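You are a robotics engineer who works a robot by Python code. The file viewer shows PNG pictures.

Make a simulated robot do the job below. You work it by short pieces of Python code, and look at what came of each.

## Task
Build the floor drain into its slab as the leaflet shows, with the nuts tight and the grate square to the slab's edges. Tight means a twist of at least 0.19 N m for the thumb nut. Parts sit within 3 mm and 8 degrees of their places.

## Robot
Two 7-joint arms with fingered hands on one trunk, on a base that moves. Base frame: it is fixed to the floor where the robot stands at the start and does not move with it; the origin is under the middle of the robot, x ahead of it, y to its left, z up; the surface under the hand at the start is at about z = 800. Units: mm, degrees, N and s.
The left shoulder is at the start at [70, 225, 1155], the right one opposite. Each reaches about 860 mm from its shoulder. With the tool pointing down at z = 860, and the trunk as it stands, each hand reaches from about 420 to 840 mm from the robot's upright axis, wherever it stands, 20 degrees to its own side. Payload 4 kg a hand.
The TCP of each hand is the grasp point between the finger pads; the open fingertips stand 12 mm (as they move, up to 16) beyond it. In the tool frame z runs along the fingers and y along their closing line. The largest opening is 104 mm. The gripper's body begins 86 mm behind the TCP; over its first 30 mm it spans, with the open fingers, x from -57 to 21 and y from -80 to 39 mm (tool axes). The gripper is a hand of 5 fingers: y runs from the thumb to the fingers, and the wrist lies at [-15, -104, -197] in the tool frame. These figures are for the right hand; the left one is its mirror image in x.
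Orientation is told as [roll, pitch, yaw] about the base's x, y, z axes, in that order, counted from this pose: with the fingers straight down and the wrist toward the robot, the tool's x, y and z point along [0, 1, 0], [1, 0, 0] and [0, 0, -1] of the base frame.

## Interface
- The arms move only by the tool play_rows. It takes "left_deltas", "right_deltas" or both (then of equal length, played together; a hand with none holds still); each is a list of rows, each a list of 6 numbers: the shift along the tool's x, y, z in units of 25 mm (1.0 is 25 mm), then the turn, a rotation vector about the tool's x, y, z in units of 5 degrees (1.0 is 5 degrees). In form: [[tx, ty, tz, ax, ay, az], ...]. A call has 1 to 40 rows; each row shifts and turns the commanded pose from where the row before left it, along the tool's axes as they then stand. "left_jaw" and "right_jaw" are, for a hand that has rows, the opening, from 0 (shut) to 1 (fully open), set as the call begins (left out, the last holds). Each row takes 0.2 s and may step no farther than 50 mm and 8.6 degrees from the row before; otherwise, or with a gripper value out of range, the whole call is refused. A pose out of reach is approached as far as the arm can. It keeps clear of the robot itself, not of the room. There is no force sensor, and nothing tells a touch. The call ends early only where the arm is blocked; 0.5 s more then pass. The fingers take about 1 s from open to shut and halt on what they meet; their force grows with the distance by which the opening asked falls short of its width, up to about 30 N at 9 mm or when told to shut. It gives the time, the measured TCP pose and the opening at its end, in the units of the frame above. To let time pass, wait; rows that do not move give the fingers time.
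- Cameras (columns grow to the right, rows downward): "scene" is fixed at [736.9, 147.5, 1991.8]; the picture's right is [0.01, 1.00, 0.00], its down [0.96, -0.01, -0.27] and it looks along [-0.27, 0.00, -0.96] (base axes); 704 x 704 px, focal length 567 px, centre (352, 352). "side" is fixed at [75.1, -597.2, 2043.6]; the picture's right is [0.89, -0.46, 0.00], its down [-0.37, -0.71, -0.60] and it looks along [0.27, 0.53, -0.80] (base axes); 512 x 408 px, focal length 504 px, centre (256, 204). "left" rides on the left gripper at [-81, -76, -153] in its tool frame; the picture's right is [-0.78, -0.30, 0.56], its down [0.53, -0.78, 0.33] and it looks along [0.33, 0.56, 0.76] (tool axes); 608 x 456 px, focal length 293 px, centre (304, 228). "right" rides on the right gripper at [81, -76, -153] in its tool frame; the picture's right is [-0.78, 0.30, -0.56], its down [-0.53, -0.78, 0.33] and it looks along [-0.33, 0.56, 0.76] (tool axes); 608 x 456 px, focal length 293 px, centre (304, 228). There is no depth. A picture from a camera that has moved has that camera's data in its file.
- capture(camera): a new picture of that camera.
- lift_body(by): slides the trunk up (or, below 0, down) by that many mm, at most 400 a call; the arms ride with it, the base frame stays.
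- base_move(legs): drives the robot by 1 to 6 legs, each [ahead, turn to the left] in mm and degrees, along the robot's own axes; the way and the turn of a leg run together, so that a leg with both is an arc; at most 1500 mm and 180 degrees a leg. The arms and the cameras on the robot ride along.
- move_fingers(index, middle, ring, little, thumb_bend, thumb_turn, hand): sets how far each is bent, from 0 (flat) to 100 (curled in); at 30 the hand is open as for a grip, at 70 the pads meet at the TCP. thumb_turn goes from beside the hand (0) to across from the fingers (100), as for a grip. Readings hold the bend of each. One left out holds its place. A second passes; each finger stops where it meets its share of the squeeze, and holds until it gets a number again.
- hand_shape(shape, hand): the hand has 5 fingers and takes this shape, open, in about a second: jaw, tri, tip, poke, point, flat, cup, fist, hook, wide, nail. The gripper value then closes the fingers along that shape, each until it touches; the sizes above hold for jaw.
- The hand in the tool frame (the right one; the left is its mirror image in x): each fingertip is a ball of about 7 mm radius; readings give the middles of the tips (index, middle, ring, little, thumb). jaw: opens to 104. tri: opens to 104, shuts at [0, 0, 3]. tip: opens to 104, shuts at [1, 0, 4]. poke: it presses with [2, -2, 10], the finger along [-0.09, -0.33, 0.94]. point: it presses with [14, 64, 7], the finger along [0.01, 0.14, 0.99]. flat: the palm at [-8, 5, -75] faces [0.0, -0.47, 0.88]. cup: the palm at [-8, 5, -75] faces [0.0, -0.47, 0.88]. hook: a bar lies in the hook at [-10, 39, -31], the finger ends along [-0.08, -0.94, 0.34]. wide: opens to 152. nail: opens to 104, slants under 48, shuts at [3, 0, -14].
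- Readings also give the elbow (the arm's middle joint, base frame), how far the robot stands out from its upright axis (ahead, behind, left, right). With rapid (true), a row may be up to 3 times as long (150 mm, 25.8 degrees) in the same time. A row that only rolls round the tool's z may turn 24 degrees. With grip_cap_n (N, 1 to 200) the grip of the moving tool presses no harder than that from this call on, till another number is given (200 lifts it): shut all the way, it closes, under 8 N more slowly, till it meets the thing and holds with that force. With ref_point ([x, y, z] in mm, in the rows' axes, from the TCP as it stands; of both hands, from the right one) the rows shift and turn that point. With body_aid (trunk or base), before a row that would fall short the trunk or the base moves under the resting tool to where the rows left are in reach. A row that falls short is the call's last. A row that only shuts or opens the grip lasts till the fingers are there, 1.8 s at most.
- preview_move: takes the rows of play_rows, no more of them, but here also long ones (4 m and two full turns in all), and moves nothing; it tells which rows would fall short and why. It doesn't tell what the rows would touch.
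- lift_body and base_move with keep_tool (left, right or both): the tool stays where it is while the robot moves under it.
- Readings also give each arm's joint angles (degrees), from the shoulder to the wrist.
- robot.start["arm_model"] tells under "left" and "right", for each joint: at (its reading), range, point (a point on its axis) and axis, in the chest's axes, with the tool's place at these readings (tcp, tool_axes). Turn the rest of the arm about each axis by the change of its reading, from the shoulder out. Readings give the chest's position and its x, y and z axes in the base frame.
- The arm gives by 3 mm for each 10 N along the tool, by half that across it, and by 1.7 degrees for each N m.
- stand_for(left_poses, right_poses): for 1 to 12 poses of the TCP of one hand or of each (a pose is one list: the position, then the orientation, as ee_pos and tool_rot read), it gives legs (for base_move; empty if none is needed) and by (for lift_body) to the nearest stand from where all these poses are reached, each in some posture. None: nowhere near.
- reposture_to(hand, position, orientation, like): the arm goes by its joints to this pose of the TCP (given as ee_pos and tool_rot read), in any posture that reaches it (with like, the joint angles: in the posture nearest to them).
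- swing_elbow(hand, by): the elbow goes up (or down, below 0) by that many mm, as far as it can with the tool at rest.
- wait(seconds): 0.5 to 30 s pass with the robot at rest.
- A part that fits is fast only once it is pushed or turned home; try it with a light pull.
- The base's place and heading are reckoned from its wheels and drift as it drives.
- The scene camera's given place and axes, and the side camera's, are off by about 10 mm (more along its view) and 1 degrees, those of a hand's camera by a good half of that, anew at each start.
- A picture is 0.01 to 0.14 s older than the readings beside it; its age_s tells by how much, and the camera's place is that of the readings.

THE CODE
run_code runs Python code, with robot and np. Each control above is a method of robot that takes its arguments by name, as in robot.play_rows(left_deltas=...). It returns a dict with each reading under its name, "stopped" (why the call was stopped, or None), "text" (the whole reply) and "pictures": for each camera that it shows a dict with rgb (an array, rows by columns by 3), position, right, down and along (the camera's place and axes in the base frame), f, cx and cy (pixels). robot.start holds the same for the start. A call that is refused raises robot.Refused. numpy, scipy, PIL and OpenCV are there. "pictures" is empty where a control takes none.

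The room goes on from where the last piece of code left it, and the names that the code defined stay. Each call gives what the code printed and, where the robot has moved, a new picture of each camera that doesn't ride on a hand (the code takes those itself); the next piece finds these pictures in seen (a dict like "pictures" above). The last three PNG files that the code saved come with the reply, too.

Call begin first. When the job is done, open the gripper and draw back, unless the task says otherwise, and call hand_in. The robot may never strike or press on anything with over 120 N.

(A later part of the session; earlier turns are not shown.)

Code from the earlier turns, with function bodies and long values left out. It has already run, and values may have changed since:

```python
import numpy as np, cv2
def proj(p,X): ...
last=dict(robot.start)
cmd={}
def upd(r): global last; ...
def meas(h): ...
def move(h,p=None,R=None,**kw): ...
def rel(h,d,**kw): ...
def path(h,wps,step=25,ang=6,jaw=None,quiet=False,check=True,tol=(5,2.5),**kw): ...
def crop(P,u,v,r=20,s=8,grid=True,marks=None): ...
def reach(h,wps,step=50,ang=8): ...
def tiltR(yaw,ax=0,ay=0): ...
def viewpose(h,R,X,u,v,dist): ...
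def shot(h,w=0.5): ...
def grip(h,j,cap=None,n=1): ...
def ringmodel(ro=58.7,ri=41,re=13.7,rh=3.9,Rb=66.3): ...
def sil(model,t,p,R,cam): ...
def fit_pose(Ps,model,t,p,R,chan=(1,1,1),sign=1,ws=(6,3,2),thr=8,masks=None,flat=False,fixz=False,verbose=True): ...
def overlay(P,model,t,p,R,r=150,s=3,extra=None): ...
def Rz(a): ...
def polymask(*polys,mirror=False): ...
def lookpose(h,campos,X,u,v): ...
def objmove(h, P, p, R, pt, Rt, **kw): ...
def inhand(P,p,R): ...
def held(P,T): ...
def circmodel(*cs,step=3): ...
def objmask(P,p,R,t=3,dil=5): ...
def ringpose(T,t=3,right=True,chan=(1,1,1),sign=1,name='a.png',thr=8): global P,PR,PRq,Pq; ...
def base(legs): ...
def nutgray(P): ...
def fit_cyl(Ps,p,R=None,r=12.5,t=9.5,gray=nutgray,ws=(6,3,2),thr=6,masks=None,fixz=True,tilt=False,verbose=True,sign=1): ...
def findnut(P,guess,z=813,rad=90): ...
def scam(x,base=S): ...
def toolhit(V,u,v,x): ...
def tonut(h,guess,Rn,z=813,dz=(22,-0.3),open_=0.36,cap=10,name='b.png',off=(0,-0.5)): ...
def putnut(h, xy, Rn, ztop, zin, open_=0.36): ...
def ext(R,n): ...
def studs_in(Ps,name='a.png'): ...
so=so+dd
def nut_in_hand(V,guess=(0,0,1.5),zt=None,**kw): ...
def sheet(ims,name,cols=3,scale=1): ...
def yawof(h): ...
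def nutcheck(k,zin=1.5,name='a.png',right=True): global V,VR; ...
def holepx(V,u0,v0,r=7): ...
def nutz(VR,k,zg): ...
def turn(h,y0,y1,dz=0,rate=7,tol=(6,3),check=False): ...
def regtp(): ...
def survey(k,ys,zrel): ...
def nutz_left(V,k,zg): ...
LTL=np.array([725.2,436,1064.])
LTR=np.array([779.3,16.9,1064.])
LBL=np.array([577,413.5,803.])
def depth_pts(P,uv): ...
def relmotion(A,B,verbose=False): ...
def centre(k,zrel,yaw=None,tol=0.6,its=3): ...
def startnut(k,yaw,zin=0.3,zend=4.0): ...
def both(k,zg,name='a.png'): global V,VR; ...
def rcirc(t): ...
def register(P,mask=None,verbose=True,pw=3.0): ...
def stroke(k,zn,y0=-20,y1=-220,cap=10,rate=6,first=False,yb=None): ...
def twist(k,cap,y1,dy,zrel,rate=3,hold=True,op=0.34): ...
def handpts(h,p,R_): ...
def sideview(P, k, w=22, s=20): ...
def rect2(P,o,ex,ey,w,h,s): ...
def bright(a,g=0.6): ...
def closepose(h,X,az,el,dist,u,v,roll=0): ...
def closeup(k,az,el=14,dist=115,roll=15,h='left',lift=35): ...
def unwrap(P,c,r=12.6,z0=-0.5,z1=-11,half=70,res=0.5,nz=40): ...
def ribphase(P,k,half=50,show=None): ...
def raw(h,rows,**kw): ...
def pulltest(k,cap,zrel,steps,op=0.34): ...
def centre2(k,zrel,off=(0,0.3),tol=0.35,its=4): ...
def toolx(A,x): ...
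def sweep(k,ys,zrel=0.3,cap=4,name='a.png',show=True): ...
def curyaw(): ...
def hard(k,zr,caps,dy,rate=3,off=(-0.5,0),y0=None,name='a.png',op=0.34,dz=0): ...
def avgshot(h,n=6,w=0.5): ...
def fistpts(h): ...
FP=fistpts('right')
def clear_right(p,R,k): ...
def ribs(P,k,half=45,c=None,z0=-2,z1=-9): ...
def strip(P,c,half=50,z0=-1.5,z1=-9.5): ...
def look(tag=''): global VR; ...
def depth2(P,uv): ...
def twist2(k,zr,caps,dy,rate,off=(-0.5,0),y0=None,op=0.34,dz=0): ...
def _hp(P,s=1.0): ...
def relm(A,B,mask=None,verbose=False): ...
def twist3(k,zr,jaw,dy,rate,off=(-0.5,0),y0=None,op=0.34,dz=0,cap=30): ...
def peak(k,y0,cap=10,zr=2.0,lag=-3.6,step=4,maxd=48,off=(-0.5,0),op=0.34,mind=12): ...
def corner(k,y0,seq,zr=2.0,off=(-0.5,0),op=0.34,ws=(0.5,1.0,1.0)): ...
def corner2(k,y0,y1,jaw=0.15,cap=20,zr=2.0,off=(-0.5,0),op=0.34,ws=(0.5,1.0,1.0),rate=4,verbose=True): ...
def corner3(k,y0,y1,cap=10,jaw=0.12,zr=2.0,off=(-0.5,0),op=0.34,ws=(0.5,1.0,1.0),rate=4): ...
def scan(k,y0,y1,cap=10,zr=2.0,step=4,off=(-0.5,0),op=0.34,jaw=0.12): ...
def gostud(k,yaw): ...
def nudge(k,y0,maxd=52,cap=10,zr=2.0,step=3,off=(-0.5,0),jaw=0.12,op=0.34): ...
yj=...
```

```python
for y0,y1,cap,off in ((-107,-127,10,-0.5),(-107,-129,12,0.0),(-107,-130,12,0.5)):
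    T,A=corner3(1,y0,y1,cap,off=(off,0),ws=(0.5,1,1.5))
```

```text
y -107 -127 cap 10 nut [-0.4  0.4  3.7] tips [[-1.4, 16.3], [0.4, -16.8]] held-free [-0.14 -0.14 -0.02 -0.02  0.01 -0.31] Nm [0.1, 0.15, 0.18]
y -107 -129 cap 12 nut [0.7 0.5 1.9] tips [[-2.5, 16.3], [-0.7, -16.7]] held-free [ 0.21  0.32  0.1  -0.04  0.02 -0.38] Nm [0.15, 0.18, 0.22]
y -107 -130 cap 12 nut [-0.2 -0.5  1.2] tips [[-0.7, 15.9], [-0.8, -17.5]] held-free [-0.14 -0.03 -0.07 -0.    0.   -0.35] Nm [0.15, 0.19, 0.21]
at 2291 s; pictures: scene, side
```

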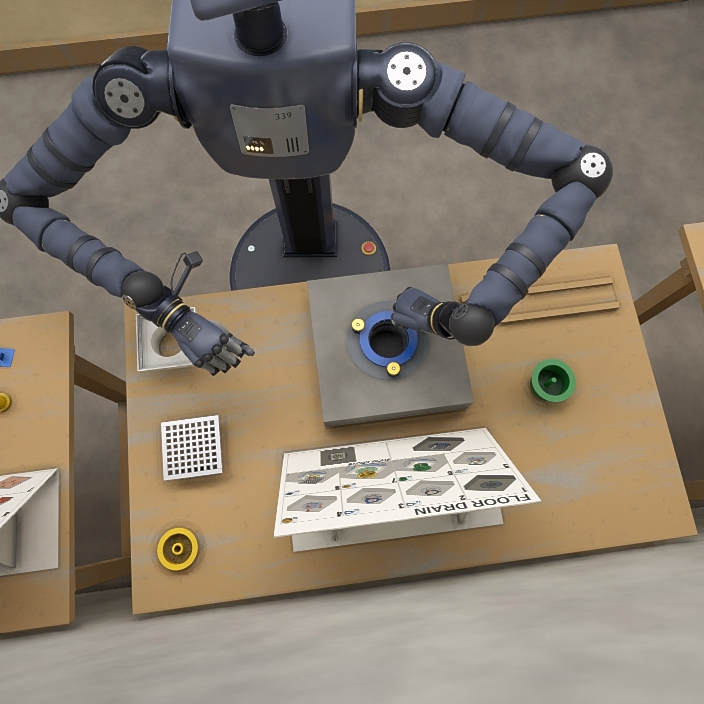

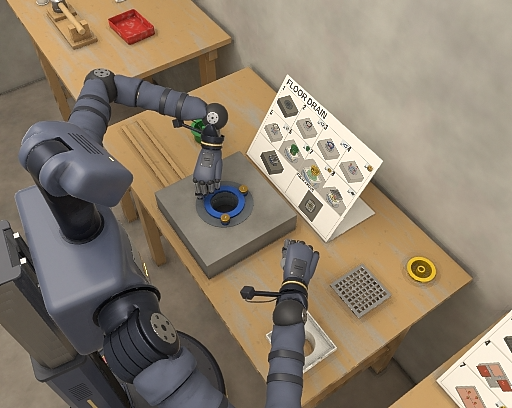

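```python
for y0,y1,cap,off,rate in ((-95,-130,12,-0.5,8),(-100,-132,12,0.3,8)):
    T,A=corner3(1,y0,y1,cap,off=(off,0),ws=(0.5,1.5,2,3),rate=rate)
```

```text
y -95 -130 cap 12 nut [-0.2 -1.   1.5] tips [[0.3, 16.1], [-0.7, -16.1]] held-free [-0.17  0.22  0.03 -0.02  0.01 -0.34] Nm [0.29, 0.19, 0.2, 0.2]
y -100 -132 cap 12 nut [0.4 0.5 2.9] tips [[0.4, 15.5], [-2.4, -16.8]] held-free [-0.1   0.24 -0.06 -0.03  0.01 -0.35] Nm [0.15, 0.21, 0.21, 0.21]
at 2333 s; pictures: scene, side
```

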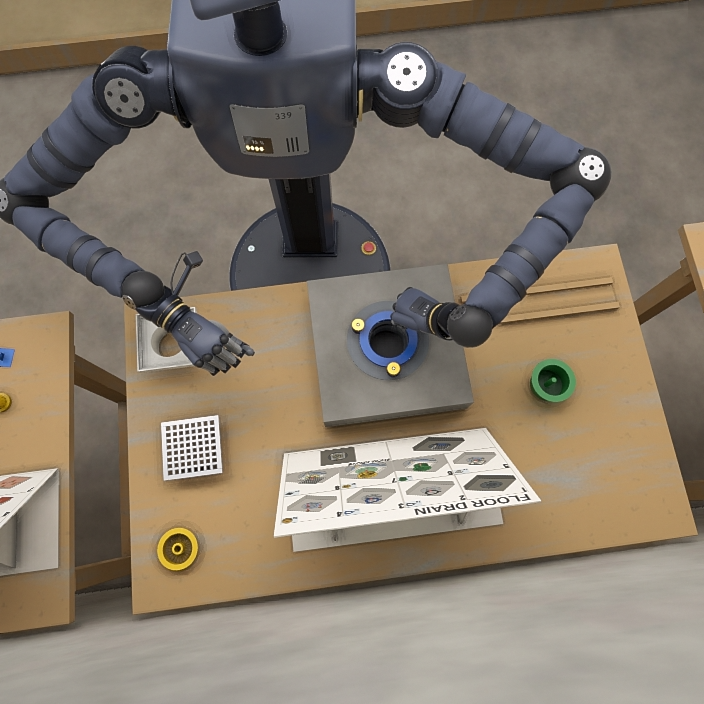

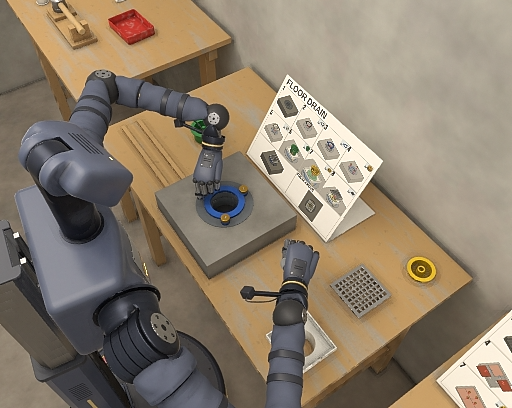

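```python
def corner4(k,y0,seq,jaw=0.12,zr=2.0,off=(-0.8,0),op=0.34,ws=(0.5,1.5,1.0),rate=4):
    if abs(curyaw()-y0)>0.1: turn('left',curyaw(),y0,rate=8)
    V=centre2(k,zr,off=off,tol=0.4,its=4);n0=V['tR'].T@(so[k]-V['tp'])
    grip('left',jaw,cap=4);y=y0;tr=[]
    try:
        for cap,y1 in seq:
            grip('left',jaw,cap=cap);t=np.array(last['left_fingertips'])
            if abs(t[0,0])>4 or np.linalg.norm(meas('left')[0]-cmd['left'][0])>5.5: raise RuntimeError('kick')
            yy=y;y=y1;turn('left',yy,y1,rate=rate,tol=(6,4));t=np.array(last['left_fingertips']);tr.append((float(t[0,0]),float(t[4,0])))
        As=[shot('left',w) for w in ws]
    except RuntimeError as e:
        grip('left',op,cap=10,n=2);upd(robot.wait(seconds=1));cmd['left']=(meas('left')[0],tiltR(y));print('released early',e,tr);return [0],None
    grip('left',op,cap=10,n=2);B=shot('left',2.5);xs=[relm(B,W) for W in As]
    T=[round(float(x[5]/1.7),2) for x in xs]
    print('y',y0,seq,'nut',n0.round(1),tr,'held-free',toolx(B,xs[-1]),'Nm',T)
    return T,As[-1]
T,A=corner4(1,-110,[(10,-120),(14,-127)])
if A is not None: T,A=corner4(1,-110,[(10,-120),(14,-124),(17,-128)])
```

```text
y -110 [(10, -120), (14, -127)] nut [-0.3  0.1  1.4] [(-1.2, -3.6), (-0.5, -2.9)] held-free [-0.08  0.53 -0.01 -0.05  0.01 -0.33] Nm [0.13, 0.17, 0.19]
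y -110 [(10, -120), (14, -124), (17, -128)] nut [-0.7  1.   3.1] [(0.0, -1.8), (0.5, -2.5), (0.5, -0.8)] held-free [ 0.01  0.16 -0.09 -0.02  0.01 -0.2 ] Nm [0.08, 0.11, 0.12]
at 2371 s; pictures: scene, side
```

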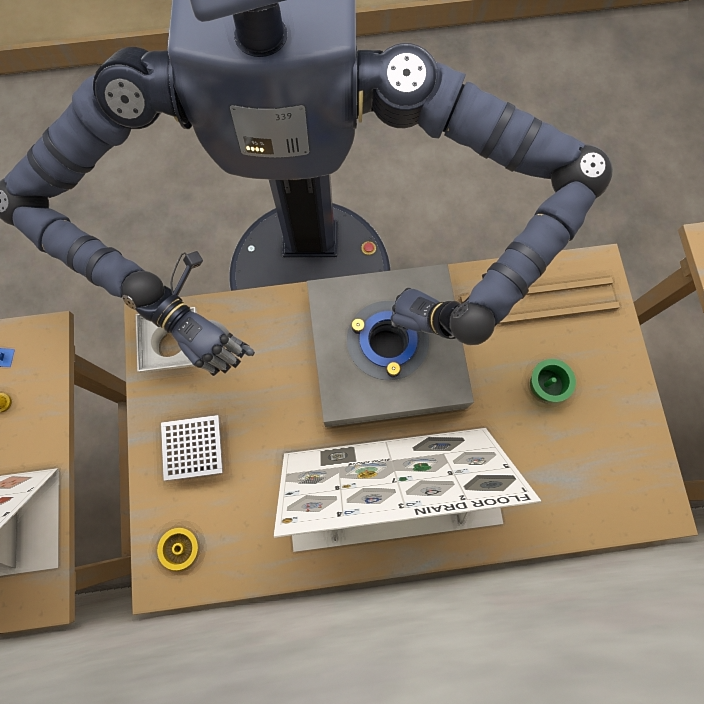

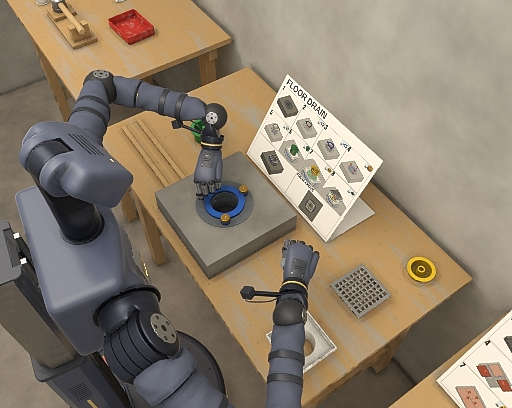

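```python
yj=nudge(1,-114)
yj=nudge(1,yj+22)
```

```text
from -114 slip at -138 [-0.8, -0.8, -1.2, -0.7, -2.0, -2.0, -2.0, 5.3]
from -116 slip at -137 [0.3, -1.4, -1.4, -2.2, -2.2, -1.5, 6.0]
at 2409 s; pictures: scene, side
```

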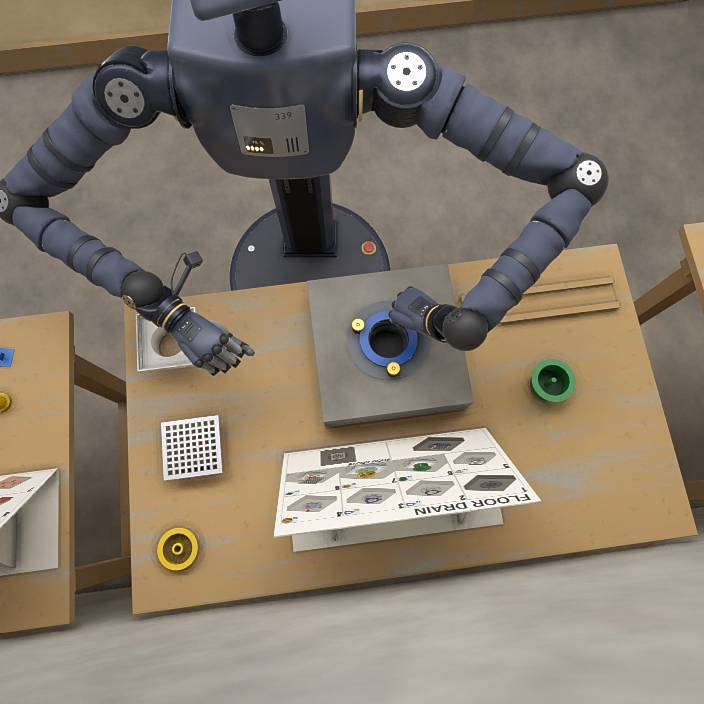

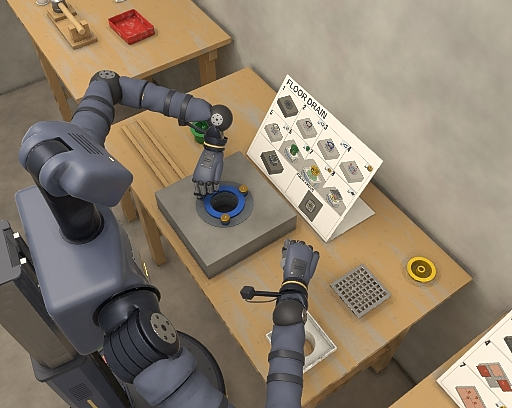

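```python
R_=cmd['left'][1];rel('left',[0,0,18],quiet=True)
rel('left',R_@np.array([23,-25.5,0]),step=10,quiet=True);rel('left',[0,0,-18],step=6,quiet=True)
cal=[]
for ov in (5.5,7,8.5,10):
    V=centre2(1,2.0,off=(-23,25.5),tol=0.6);n0=V['tR'].T@(so[1]-V['tp'])
    rel('left',R_@np.array([-ov,0,0]),step=2,quiet=True,check=False,tol=(7,3))
    As=[shot('left',w) for w in (0.5,1.5,1.5)]
    grip('left',0.72,cap=10,n=2);B=shot('left',3.0);xs=[toolx(B,relm(B,W)) for W in As];x=xs[-1]
    t=As[-1]['tips'][0];lev=t[1]
    print(ov,n0.round(1),'tip',t,x,'twists',[a[5] for a in xs],'F %.1f N'%(x[0]/0.15),'moment %.2f Nm'%((x[0]*lev+x[1]*5)/0.15/1000),'gauge %.2f'%(-x[5]/1.7));cal.append(x)
    rel('left',R_@np.array([ov,0,0]),step=4,quiet=True,check=False);grip('left',0.34,n=2)
    if x[0]>3.2: break
```

```text
5.5 [-22.8  25.7   1.5] tip [ 0.4 25.5  3.7] [ 0.02 -0.02  0.01  0.   -0.   -0.  ] twists [np.float64(-0.02), np.float64(-0.02), np.float64(-0.0)] F 0.1 N moment 0.00 Nm gauge 0.00
7 [-22.7  25.2   2.5] tip [ 0.4 25.   3.8] [ 0.9   0.1  -0.09  0.01  0.06 -0.12] twists [np.float64(-0.09), np.float64(-0.12), np.float64(-0.12)] F 6.0 N moment 0.15 Nm gauge 0.07
8.5 [-22.7  25.8   1.7] tip [ 0.  25.4  3.7] [ 1.72 -0.02 -0.19  0.03  0.13 -0.15] twists [np.float64(-0.09), np.float64(-0.14), np.float64(-0.15)] F 11.5 N moment 0.29 Nm gauge 0.09
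10 [-22.8  25.4   2.1] tip [-0.9 24.7  4.4] [ 2.53  0.32 -0.12  0.04  0.22 -0.26] twists [np.float64(-0.2), np.float64(-0.27), np.float64(-0.26)] F 16.9 N moment 0.43 Nm gauge 0.15
at 2471 s; pictures: scene, side
```

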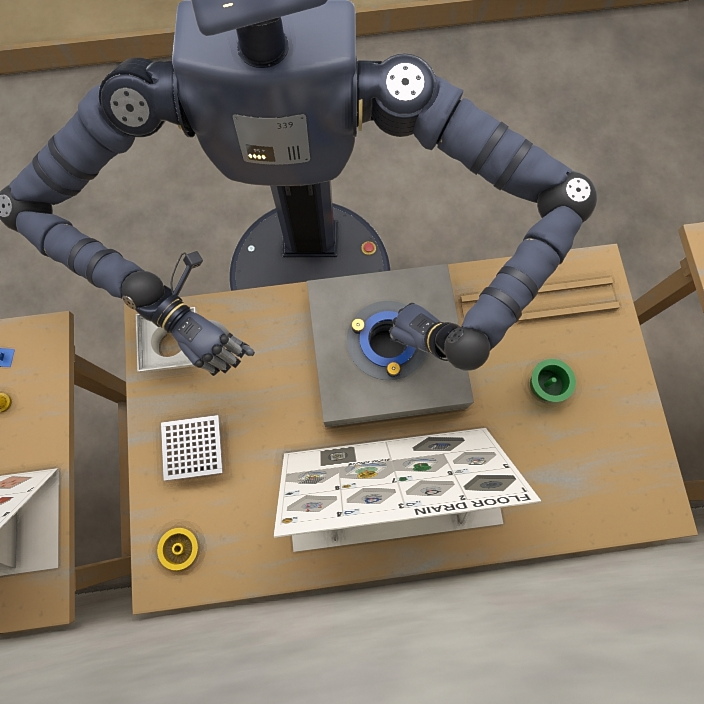

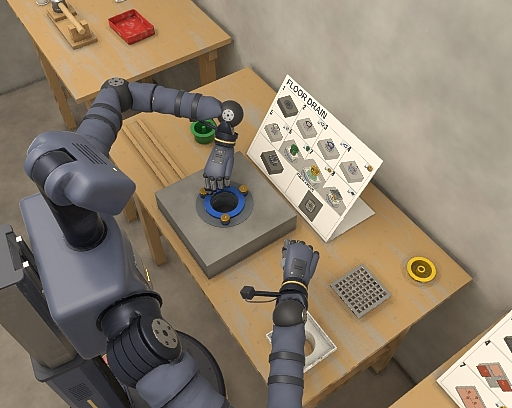

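```python
rel('left',[0,0,18],quiet=True)
move('left',so[1]+[0,0,20],None,step=10,quiet=True);centre2(1,20,tol=1.0,its=2);rel('left',[0,0,-18],step=6,quiet=True)
s=scan(1,-108,-132)
T,A=corner3(1,-102,-131,12,off=(0,0),ws=(0.5,1.5,1.5),rate=8)
```

```text
yaw  -112  -116  -120  -124  -128  -132
 nut x  -1.2  -1.0  -1.1  -1.4  -0.9  -0.2
     z   1.3   2.2   1.9   1.8   2.0   2.2
 index  -0.6  -0.6  -0.6  -0.6  -0.6   0.0
 thumb  -1.4  -1.4  -1.6  -3.3  -3.3  -3.3
 width  32.7  32.7  32.6  31.4  31.4  33.0
y -102 -131 cap 12 nut [-0.1 -0.1  2.1] tips [[-2.0, 15.6], [-1.2, -17.0]] held-free [ 0.01  0.26 -0.04 -0.03  0.02 -0.37] Nm [0.09, 0.16, 0.22]
at 2504 s; pictures: scene, side
```

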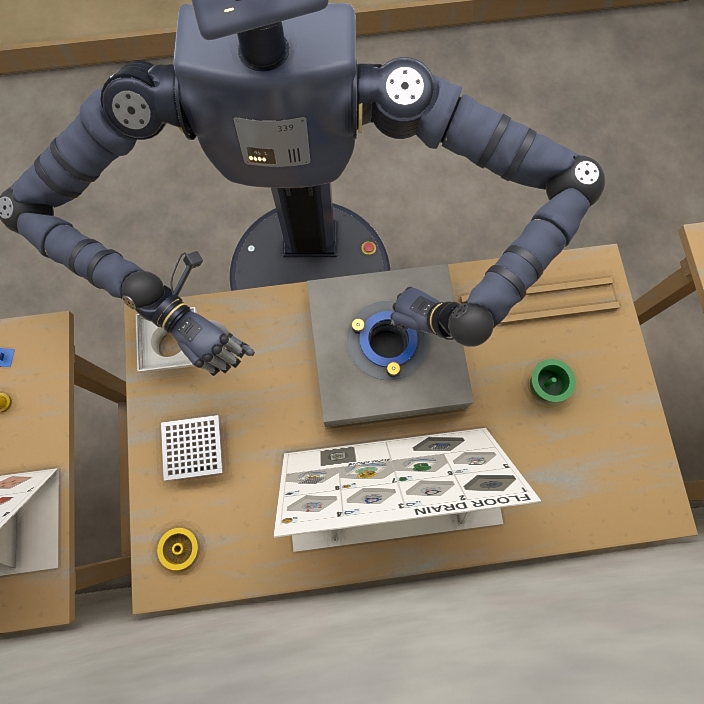

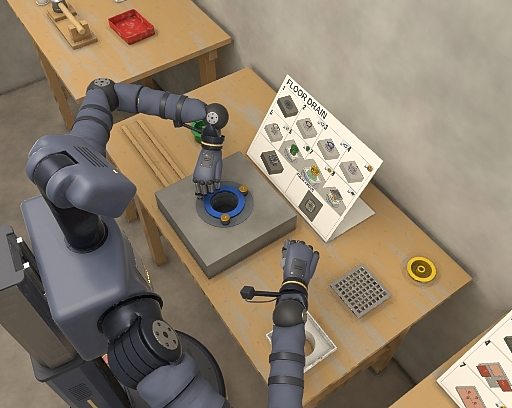

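```python
gostud(0,-60)
s=scan(0,-60,-180)
s=scan(0,-75,-179)
```

```text
yaw   -64   -68   -72   -76   -80   -84   -88   -92   -96  -100  -104  -108  -112  -116  -120  -124  -128  -132  -136  -140  -144  -148  -152  -156  -160  -164  -168  -172  -176  -180
 nut x  -1.8  -1.6  -0.9  -0.4  -0.6  -1.3  -1.1  -1.0  -0.8  -0.5  -0.4  -0.5  -0.4  -0.7  -2.2  -2.5  -3.3  -3.7  -4.5  -0.7  -0.8  -0.9  -1.3  -0.7  -0.7  -0.3   0.0   4.3   4.2   3.6
     z   1.2   1.3   1.7   1.6   1.7   1.7   1.5   1.7   2.1   2.0   2.1   2.4   2.5   2.4   2.1   2.1   2.2   2.6   2.5   3.2   3.1   2.9   3.0   2.7   2.7   2.4   3.1   1.8   3.5   2.5
 index  -0.9  -0.9  -0.9  -0.9  -0.9  -0.9  -0.3  -0.3  -0.3  -0.3  -0.3  -0.3  -0.3  -0.3  -0.2  -0.2  -0.2  -0.2   0.0   0.0   0.0   0.0   0.0   0.0   0.0   0.0   0.0   0.2   0.2   0.2
 thumb   0.1  -1.4  -1.4   0.3   0.5  -0.7  -1.0  -1.0  -1.4  -0.6   0.2   0.2   0.1   0.1   4.6   3.9   1.7   0.5  -0.5   1.4   0.8  -0.1  -1.5  -1.5  -1.8  -2.1  -1.4   0.8   0.8   1.5
 width  34.9  34.8  34.8  34.6  34.1  33.0  32.8  32.8  32.8  33.4  33.4  33.4  33.3  33.3  31.2  31.3  31.1  30.7  30.4  32.5  32.1  32.5  32.7  32.7  32.1  33.5  33.1  33.3  33.3  32.7
   yaw   -79   -83   -87   -91   -95   -99  -103  -107  -111  -115  -119  -123  -127  -131  -135  -139  -143  -147  -151  -155  -159  -163  -167  -171  -175  -179
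 nut x  -1.4  -2.3  -2.1  -0.5  -0.0  -0.4  -0.5  -1.3  -1.2  -1.1  -0.8  -1.0  -2.5  -3.0  -3.5  -3.2  -1.6  -1.5  -1.5  -1.6  -1.5  -1.3  -1.2  -1.6  -2.3  -2.8
     z   1.8   1.8   1.9   1.7   2.3   2.2   2.1   2.1   2.2   2.5   2.2   2.2   2.1   2.8   2.6   2.7   2.5   2.9   3.0   3.0   3.3   3.0   3.1   2.9   3.2   2.4
 index  -0.2  -0.2   0.0  -0.2  -0.7  -0.6  -0.6  -0.9  -0.4  -1.1   0.0   0.0   0.1   0.1   0.1   0.1  -0.8  -0.8  -0.8   0.8   0.8   0.8   0.8   0.8   0.8   0.8
 thumb   0.0  -1.3  -2.5   0.5  -0.2  -0.2  -0.2  -1.3  -1.8  -1.8  -1.9  -2.8   2.8   2.8   1.0   1.0   1.0  -0.1  -0.1  -0.7  -1.4  -1.4  -1.4  -2.6   3.2   0.1
 width  34.4  33.8  34.5  33.3  34.7  34.0  35.3  33.4  32.4  34.3  33.7  34.5  31.6  31.6  32.8  32.9  32.9  33.1  33.1  32.9  33.0  33.0  33.0  33.9  31.6  32.4
at 2568 s; pictures: scene, side
```

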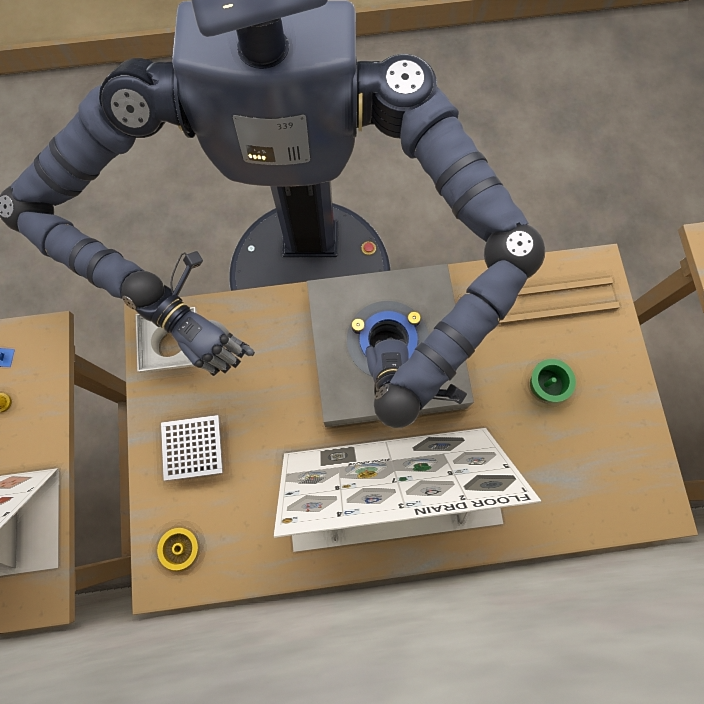

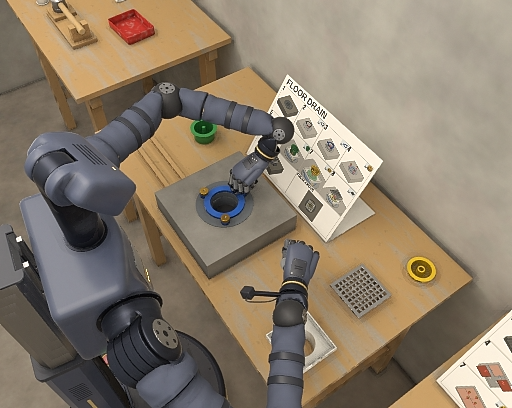

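```python
s=scan(0,-98,-182)
yj=-128
for i in range(3):
    yj=nudge(0,yj+22)
    if yj<-185: yj+=45
for d0,d1,cap,off,rate in ((28,7,10,-0.5,4),(30,6,12,0,8)):
    T,A=corner3(0,yj+d0,yj+d1,cap,off=(off,0),ws=(0.5,1.5,1.5),rate=rate)
```

```text
yaw  -102  -106  -110  -114  -118  -122  -126  -130  -134  -138  -142  -146  -150  -154  -158  -162  -166  -170  -174  -178  -182
 nut x  -0.8  -0.8  -1.4  -1.1  -1.0  -1.0  -0.7  -0.9  -0.7  -3.1  -3.7  -3.8  -4.6  -3.1  -1.7  -2.1  -2.3  -1.7  -2.3  -3.6  -3.8
     z   2.1   2.3   2.2   2.2   2.3   2.8   2.8   2.9   2.9   3.1   3.2   3.1   3.9   3.7   3.7   3.9   4.0   4.3   4.1   3.7   3.0
 index   0.0   0.0  -1.1  -1.1  -1.1   0.2   0.2   0.2   0.1  -1.2  -1.2  -0.4  -0.4  -0.4  -0.4  -0.4  -0.4  -0.4  -0.4  -0.4  -0.4
 thumb  -0.7  -0.7  -1.7  -1.5  -2.5  -2.5  -2.5  -2.5  -3.3   3.4   3.1   1.7   0.6   1.0   1.0  -0.4  -0.9  -0.9  -0.9   2.6   1.9
 width  32.2  32.2  32.3  33.2  33.8  34.2  34.2  34.2  34.5  30.6  31.8  32.0  31.8  33.6  33.6  33.7  33.0  33.0  33.0  31.9  30.8
from -106 slip at -127 [-0.4, -0.1, -0.3, -0.3, -0.6, -0.8, 6.4]
from -105 slip at -150 [-1.2, -1.2, -1.7, -1.7, -1.6, -1.6, -1.6, -1.6, -0.4, -0.4, -0.4, -1.3, -1.3, -1.3, 2.5]
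from -128 slip at -179 [-1.4, -1.4, -1.4, 0.1, 0.1, -1.9, -0.6, -0.6, -1.3, -1.3, 0.0, -0.9, -0.9, -2.4, -0.9, -1.7, 4.3]
y -151 -172 cap 10 nut [ 0.1 -0.2  1.7] tips [[-0.7, 16.0], [-1.9, -16.9]] held-free [-0.26 -0.46 -0.15 -0.03 -0.01 -0.31] Nm [0.16, 0.18, 0.18]
y -149 -173 cap 12 nut [-0.  -0.2  1.9] tips [[-0.3, 16.3], [-0.8, -17.4]] held-free [ 0.16  0.46  0.22 -0.07  0.   -0.38] Nm [0.08, 0.22, 0.23]
at 2691 s; pictures: scene, side
```

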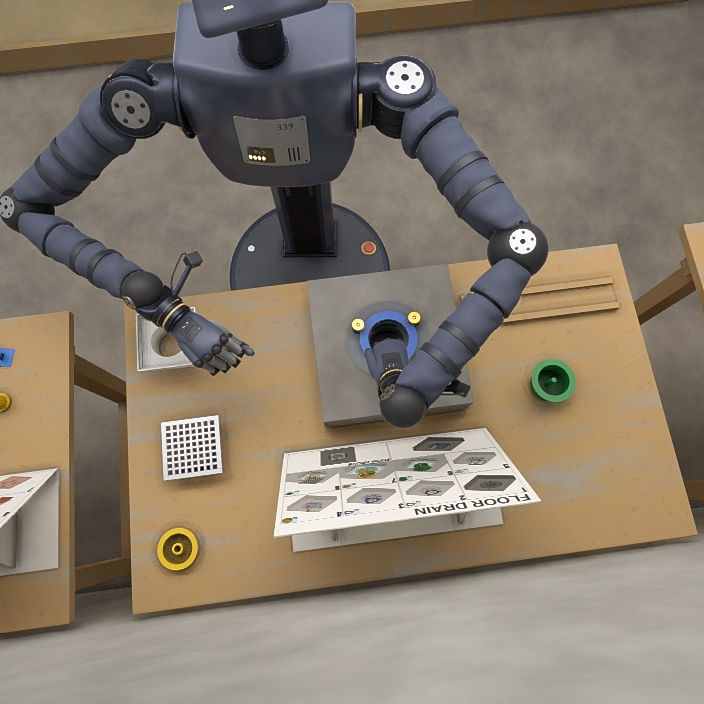

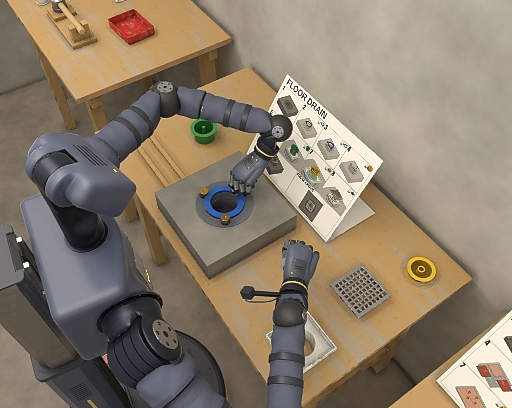

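```python
p,R,c=closepose('right',so[0]+[0,0,-4],72,29,200,50,230,90);print(p,c,clear_right(p,R,0))
W=p+FP@R.T;e1=LTR-LTL;e2=LBL-LTL;n=np.cross(e1,e2);n/=np.linalg.norm(n);n*=-np.sign(n[0]);print('leaflet gap',((W-LTL)@n).min())
print('to near nut',np.linalg.norm(W-so[2],axis=1).min())
path('right',[(p+[-30,-120,35],R),(p+[0,0,20],None),(p+[0,0,3],None)],step=15)
VR=register(avgshot('right',8,1.0),None);VR0=VR
v_,amp,ph,cR=ribs(VR,0);print(cR-so[0])
STR=[];look('start');u,v=proj(VR,so[0]+[0,0,-4])
sheet([crop(dict(VR,rgb=bright(VR['rgb'])),u,v,45,8),STR[0]],'a.png',2)
```

```text
[576.97 131.87 920.7 ] [417.2   51.78 989.96] (np.float64(30.872808977328447), np.float64(14.434944830068275))
leaflet gap 53.78471088451345
to near nut 117.85984823292577
right t=2695.3 pos [575.8 133.8 924.4] rot [11.2, -43.5, 42.8] err [-1.17  1.93  0.7 ] [0.15 0.05 0.28] w 0.0 stop None
reg [ 1.69 -0.01 -0.1 ] 39 0.26
[ 0.17 -0.58  1.  ]
   RIB start phase 11.5 score 0.65 0.37 c [-0.06 -0.1  -0.  ]
at 2696 s; pictures: scene, side, a.png
```

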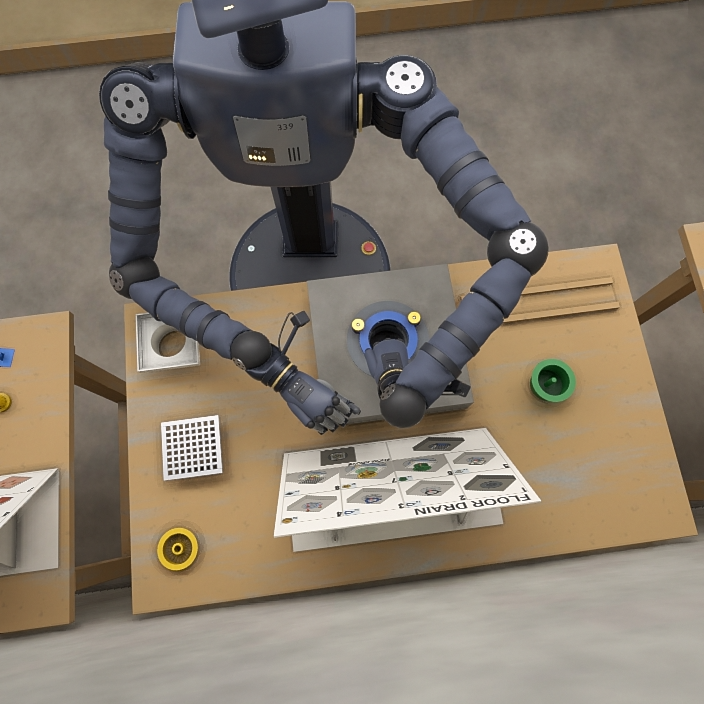

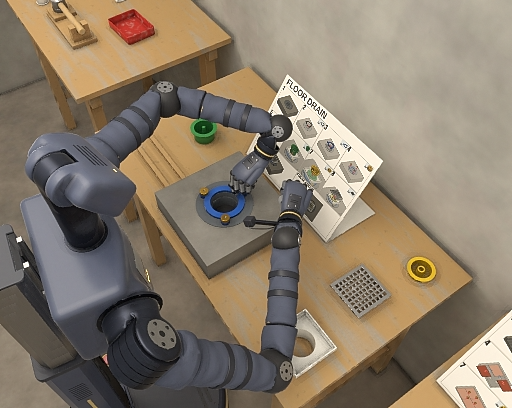

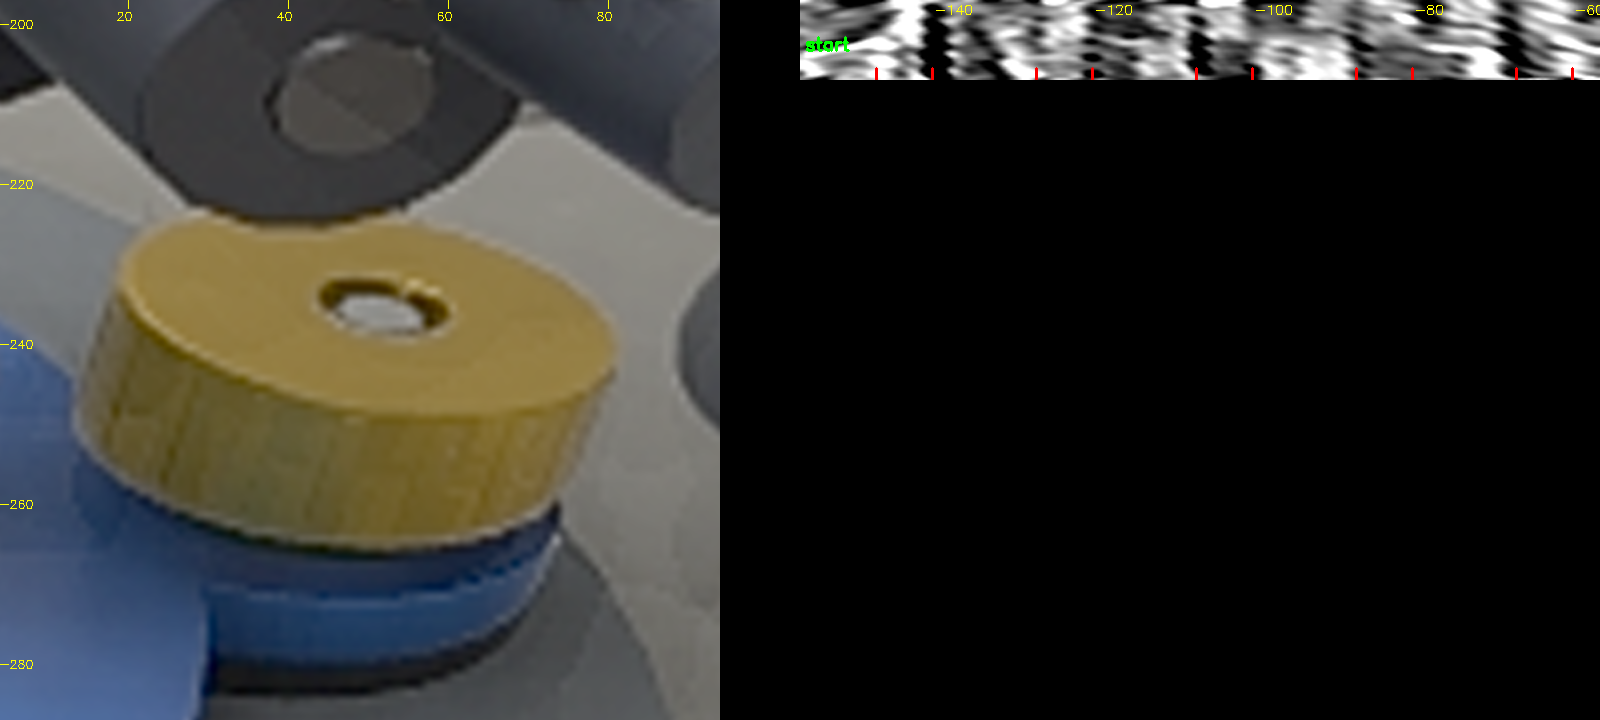

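```python
s=scan(0,-150,-186);look('scan')
s=scan(0,-106,-182);look('scan')
T,A=corner3(0,-146,-174,12,off=(-0.3,0),ws=(0.5,1.5,1.5),rate=8);look('%.2f'%T[-1])
T,A=corner3(0,-158,-175,12,off=(-0.3,0),ws=(0.5,1.5,1.5),rate=4);look('%.2f'%T[-1])
sheet(STR,'a.png',1)
```

```text
yaw  -154  -158  -162  -166  -170  -174  -178  -182  -186
 nut x  -0.3  -0.7  -1.0  -0.5  -0.2  -0.5  -0.6  -0.6   1.0
     z   2.0   1.8   2.2   1.7   1.6   1.4   1.6   1.7   1.5
 index   0.1   0.1   0.1   0.1   0.1   0.1   0.1   0.1   0.1
 thumb  -0.9  -2.4  -2.4  -2.4  -1.6  -1.6  -1.6  -1.6  -2.0
 width  33.1  32.4  32.4  32.4  33.4  33.4  33.4  33.4  33.4
   RIB scan phase 8.5 score 0.56 0.3 c [-0.08 -0.16 -0.  ]
   yaw  -110  -114  -118  -122  -126  -130  -134  -138  -142  -146  -150
 nut x  -1.7  -1.8  -1.9  -1.8  -2.1  -1.7  -1.7  -4.3  -4.6  -5.2  -5.6
     z   1.9   2.1   2.4   2.1   2.2   2.3   2.4   2.6   2.5   2.4   2.9
 index  -1.5  -0.1  -0.1  -0.1  -0.1  -0.1  -0.1   0.5   0.5   0.5   0.2
 thumb  -1.0  -1.0  -1.7  -1.7  -3.3  -3.3  -3.3   5.0   2.7   1.6   0.4
 width  33.3  33.4  32.9  32.9  32.5  32.5  32.5  30.4  30.7  29.8  31.1
   RIB scan phase 9.0 score 0.43 0.26 c [-0.19 -0.15 -0.  ]
y -146 -174 cap 12 nut [-0.2 -0.2  2.3] tips [[-1.0, 16.5], [-1.3, -16.6]] held-free [ 0.19  0.97  0.53 -0.09  0.02 -0.35] Nm [0.13, 0.19, 0.21]
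   RIB 0.21 phase 8.0 score 0.65 0.24 c [-0.04 -0.06 -0.  ]
y -158 -175 cap 12 nut [0.1 0.6 1.8] tips [[-0.8, 15.6], [-1.2, -17.3]] held-free [-0.01  0.34 -0.6  -0.07 -0.04 -0.34] Nm [0.15, 0.2, 0.2]
   RIB 0.20 phase 7.75 score 0.64 0.23 c [-0.07 -0.11 -0.  ]
at 2761 s; pictures: scene, side, a.png
```

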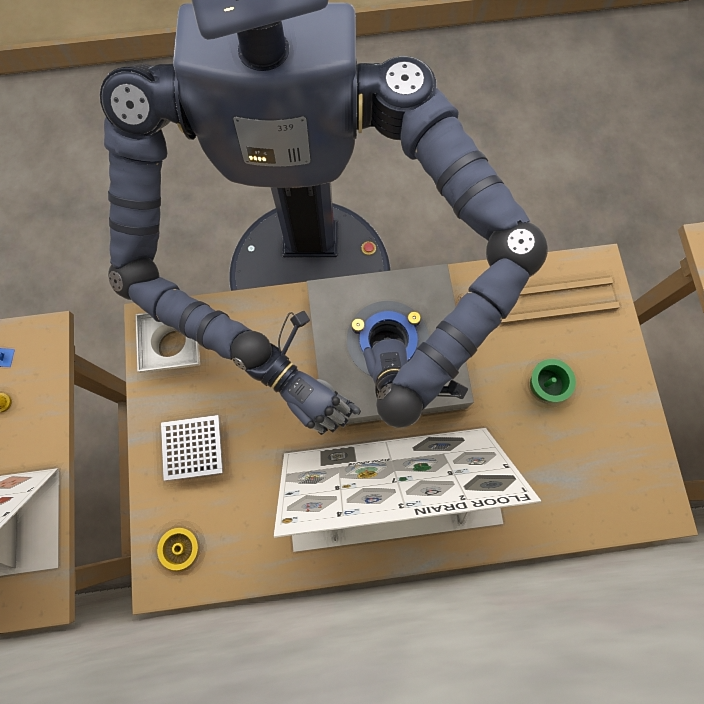

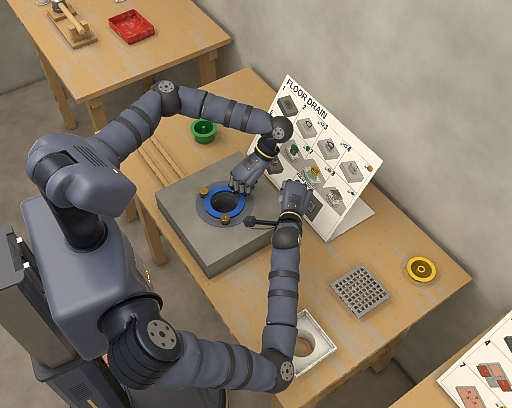

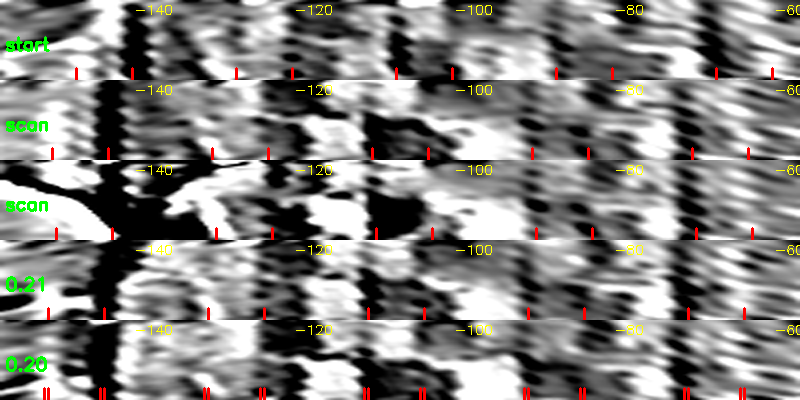

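```python
STR=STR[-1:]
for y0,y1,cap,off in ((-152,-180,12,0.0),(-152,-183,12,0.0),(-152,-186,12,0.0)):
    T,A=corner3(0,y0,y1,cap,off=(off,0),zr=1.7,ws=(0.5,1.5,1.5),rate=4);look('%.2f'%T[-1])
    if T[-1]<0.1: break
sheet(STR,'a.png',1)
```

```text
y -152 -180 cap 12 nut [-0.2  0.1  1.7] tips [[-1.4, 15.9], [-0.6, -15.9]] held-free [-3.3  -0.5   0.01 -0.01 -0.25 -0.24] Nm [0.23, 0.2, 0.14]
   RIB 0.14 phase 7.75 score 0.68 0.24 c [-0.09 -0.16 -0.  ]
y -152 -183 cap 12 nut [ 0.1 -0.1  1.7] tips [[-1.9, 14.5], [0.1, -16.0]] held-free [-3.5   0.18  0.23 -0.11 -0.26 -0.29] Nm [0.23, 0.18, 0.17]
   RIB 0.17 phase 7.25 score 0.63 0.27 c [-0.07 -0.15 -0.  ]
y -152 -186 cap 12 nut [-0.1  0.1  1. ] tips [[-1.2, 16.4], [-1.0, -15.3]] held-free [-3.87 -0.34  0.41 -0.05 -0.29 -0.26] Nm [0.11, 0.13, 0.15]
   RIB 0.15 phase 7.25 score 0.63 0.33 c [-0.07 -0.14 -0.  ]
at 2807 s; pictures: scene, side, a.png
```

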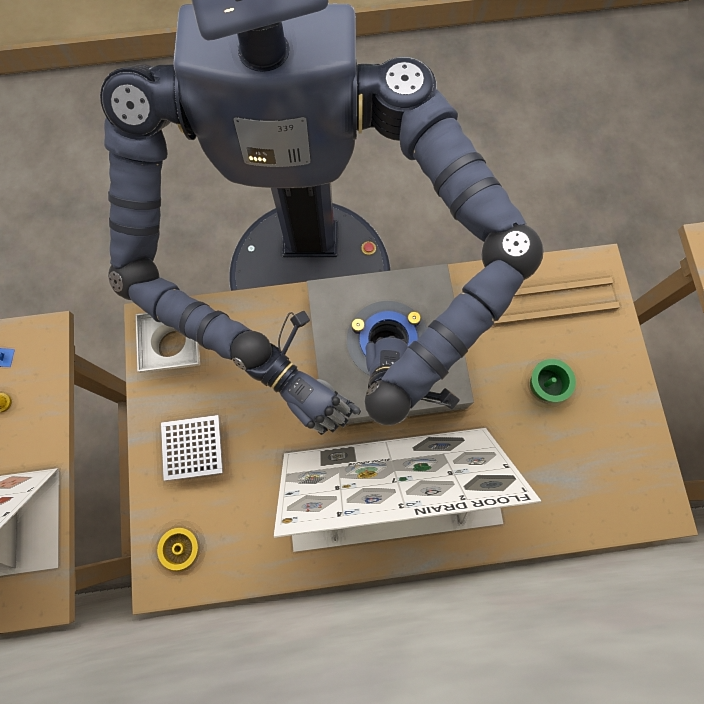

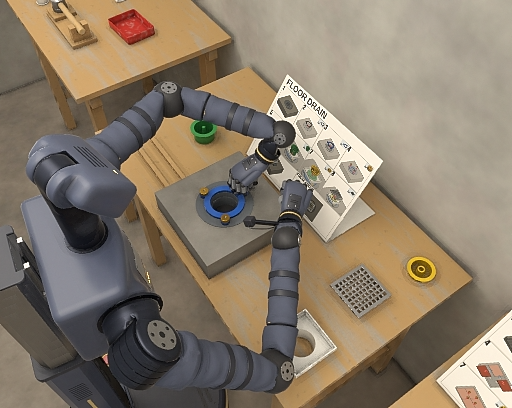

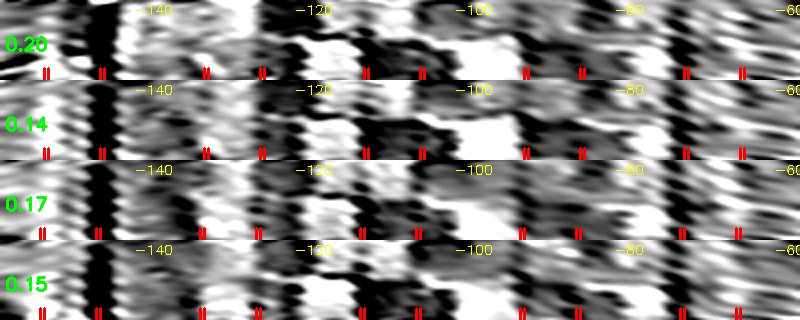

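```python
rel('right',[-30,-120,60],step=15,quiet=True)
rel('left',[0,0,90],step=15,quiet=True)
y=curyaw();n=14;p0=cmd['left'][0];p1=np.array([450,420,1010.])
path('left',[(p0+(p1-p0)*(i+1)/n,tiltR(y+(-90-y)*(i+1)/n)) for i in range(n)],step=25,ang=8.2)
FR=np.array([380,-245,850.])
for yaw in (0,30,60,98,130):
    p=viewpose('right',tiltR(yaw),FR,170,200,330);print(yaw,p.round(),reach('right',[(p,tiltR(yaw))])[0])
```

```text
left t=2814.5 pos [ 445.9  420.1 1010.4] rot [-0.2, -0.1, -89.1] err [-4.1  0.1  0.4] [-0.1  0.2  0.9] w 36.0 stop None
0 [ 309. -348.  991.] False
30 [ 370. -370.  991.] True
60 [ 433. -358.  991.] True
98 [ 492. -301.  991.] True
130 [ 505. -234.  991.] True
at 2814 s; pictures: scene, side
```

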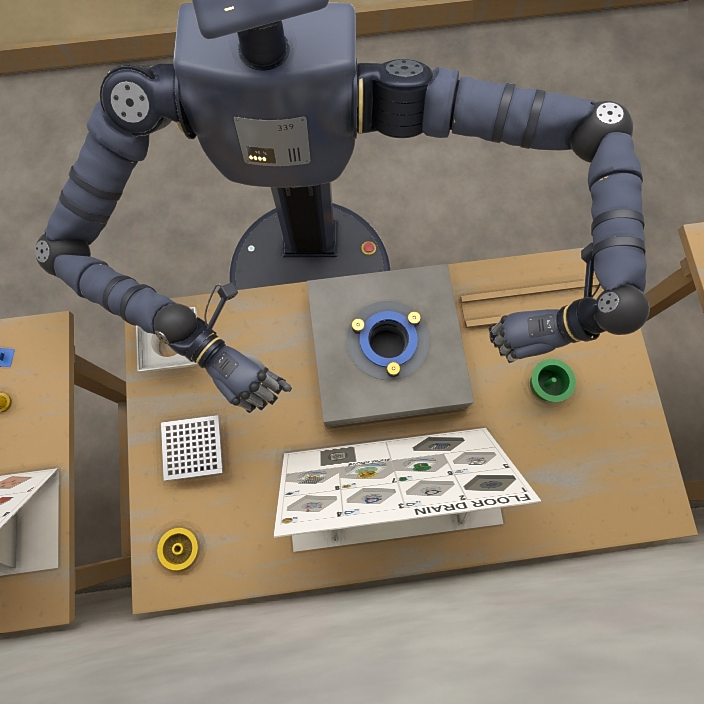

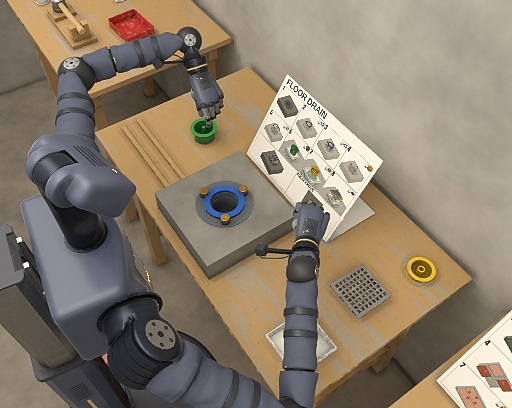

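```python
fv=[]
for yaw,dist in ((45,300),(98,300),(150,300)):
    p=viewpose('right',tiltR(yaw),FR,170,200,dist);print(p.round())
    if not fv: path('right',[(np.array([500,-120,1000.]),None),(p,tiltR(yaw))],quiet=True)
    else: move('right',p,tiltR(yaw),quiet=True)
    fv.append(shot('right',1.5))
sheet([cv2.resize(np.asarray(P['rgb']).astype(np.uint8)[30:380,0:400],None,fx=1.6,fy=1.6,interpolation=cv2.INTER_CUBIC) for P in fv],'a.png',3)
```

```text
[ 410. -357.  965.]
[ 488. -288.  965.]
[ 481. -187.  965.]
at 2828 s; pictures: scene, side, a.png
```

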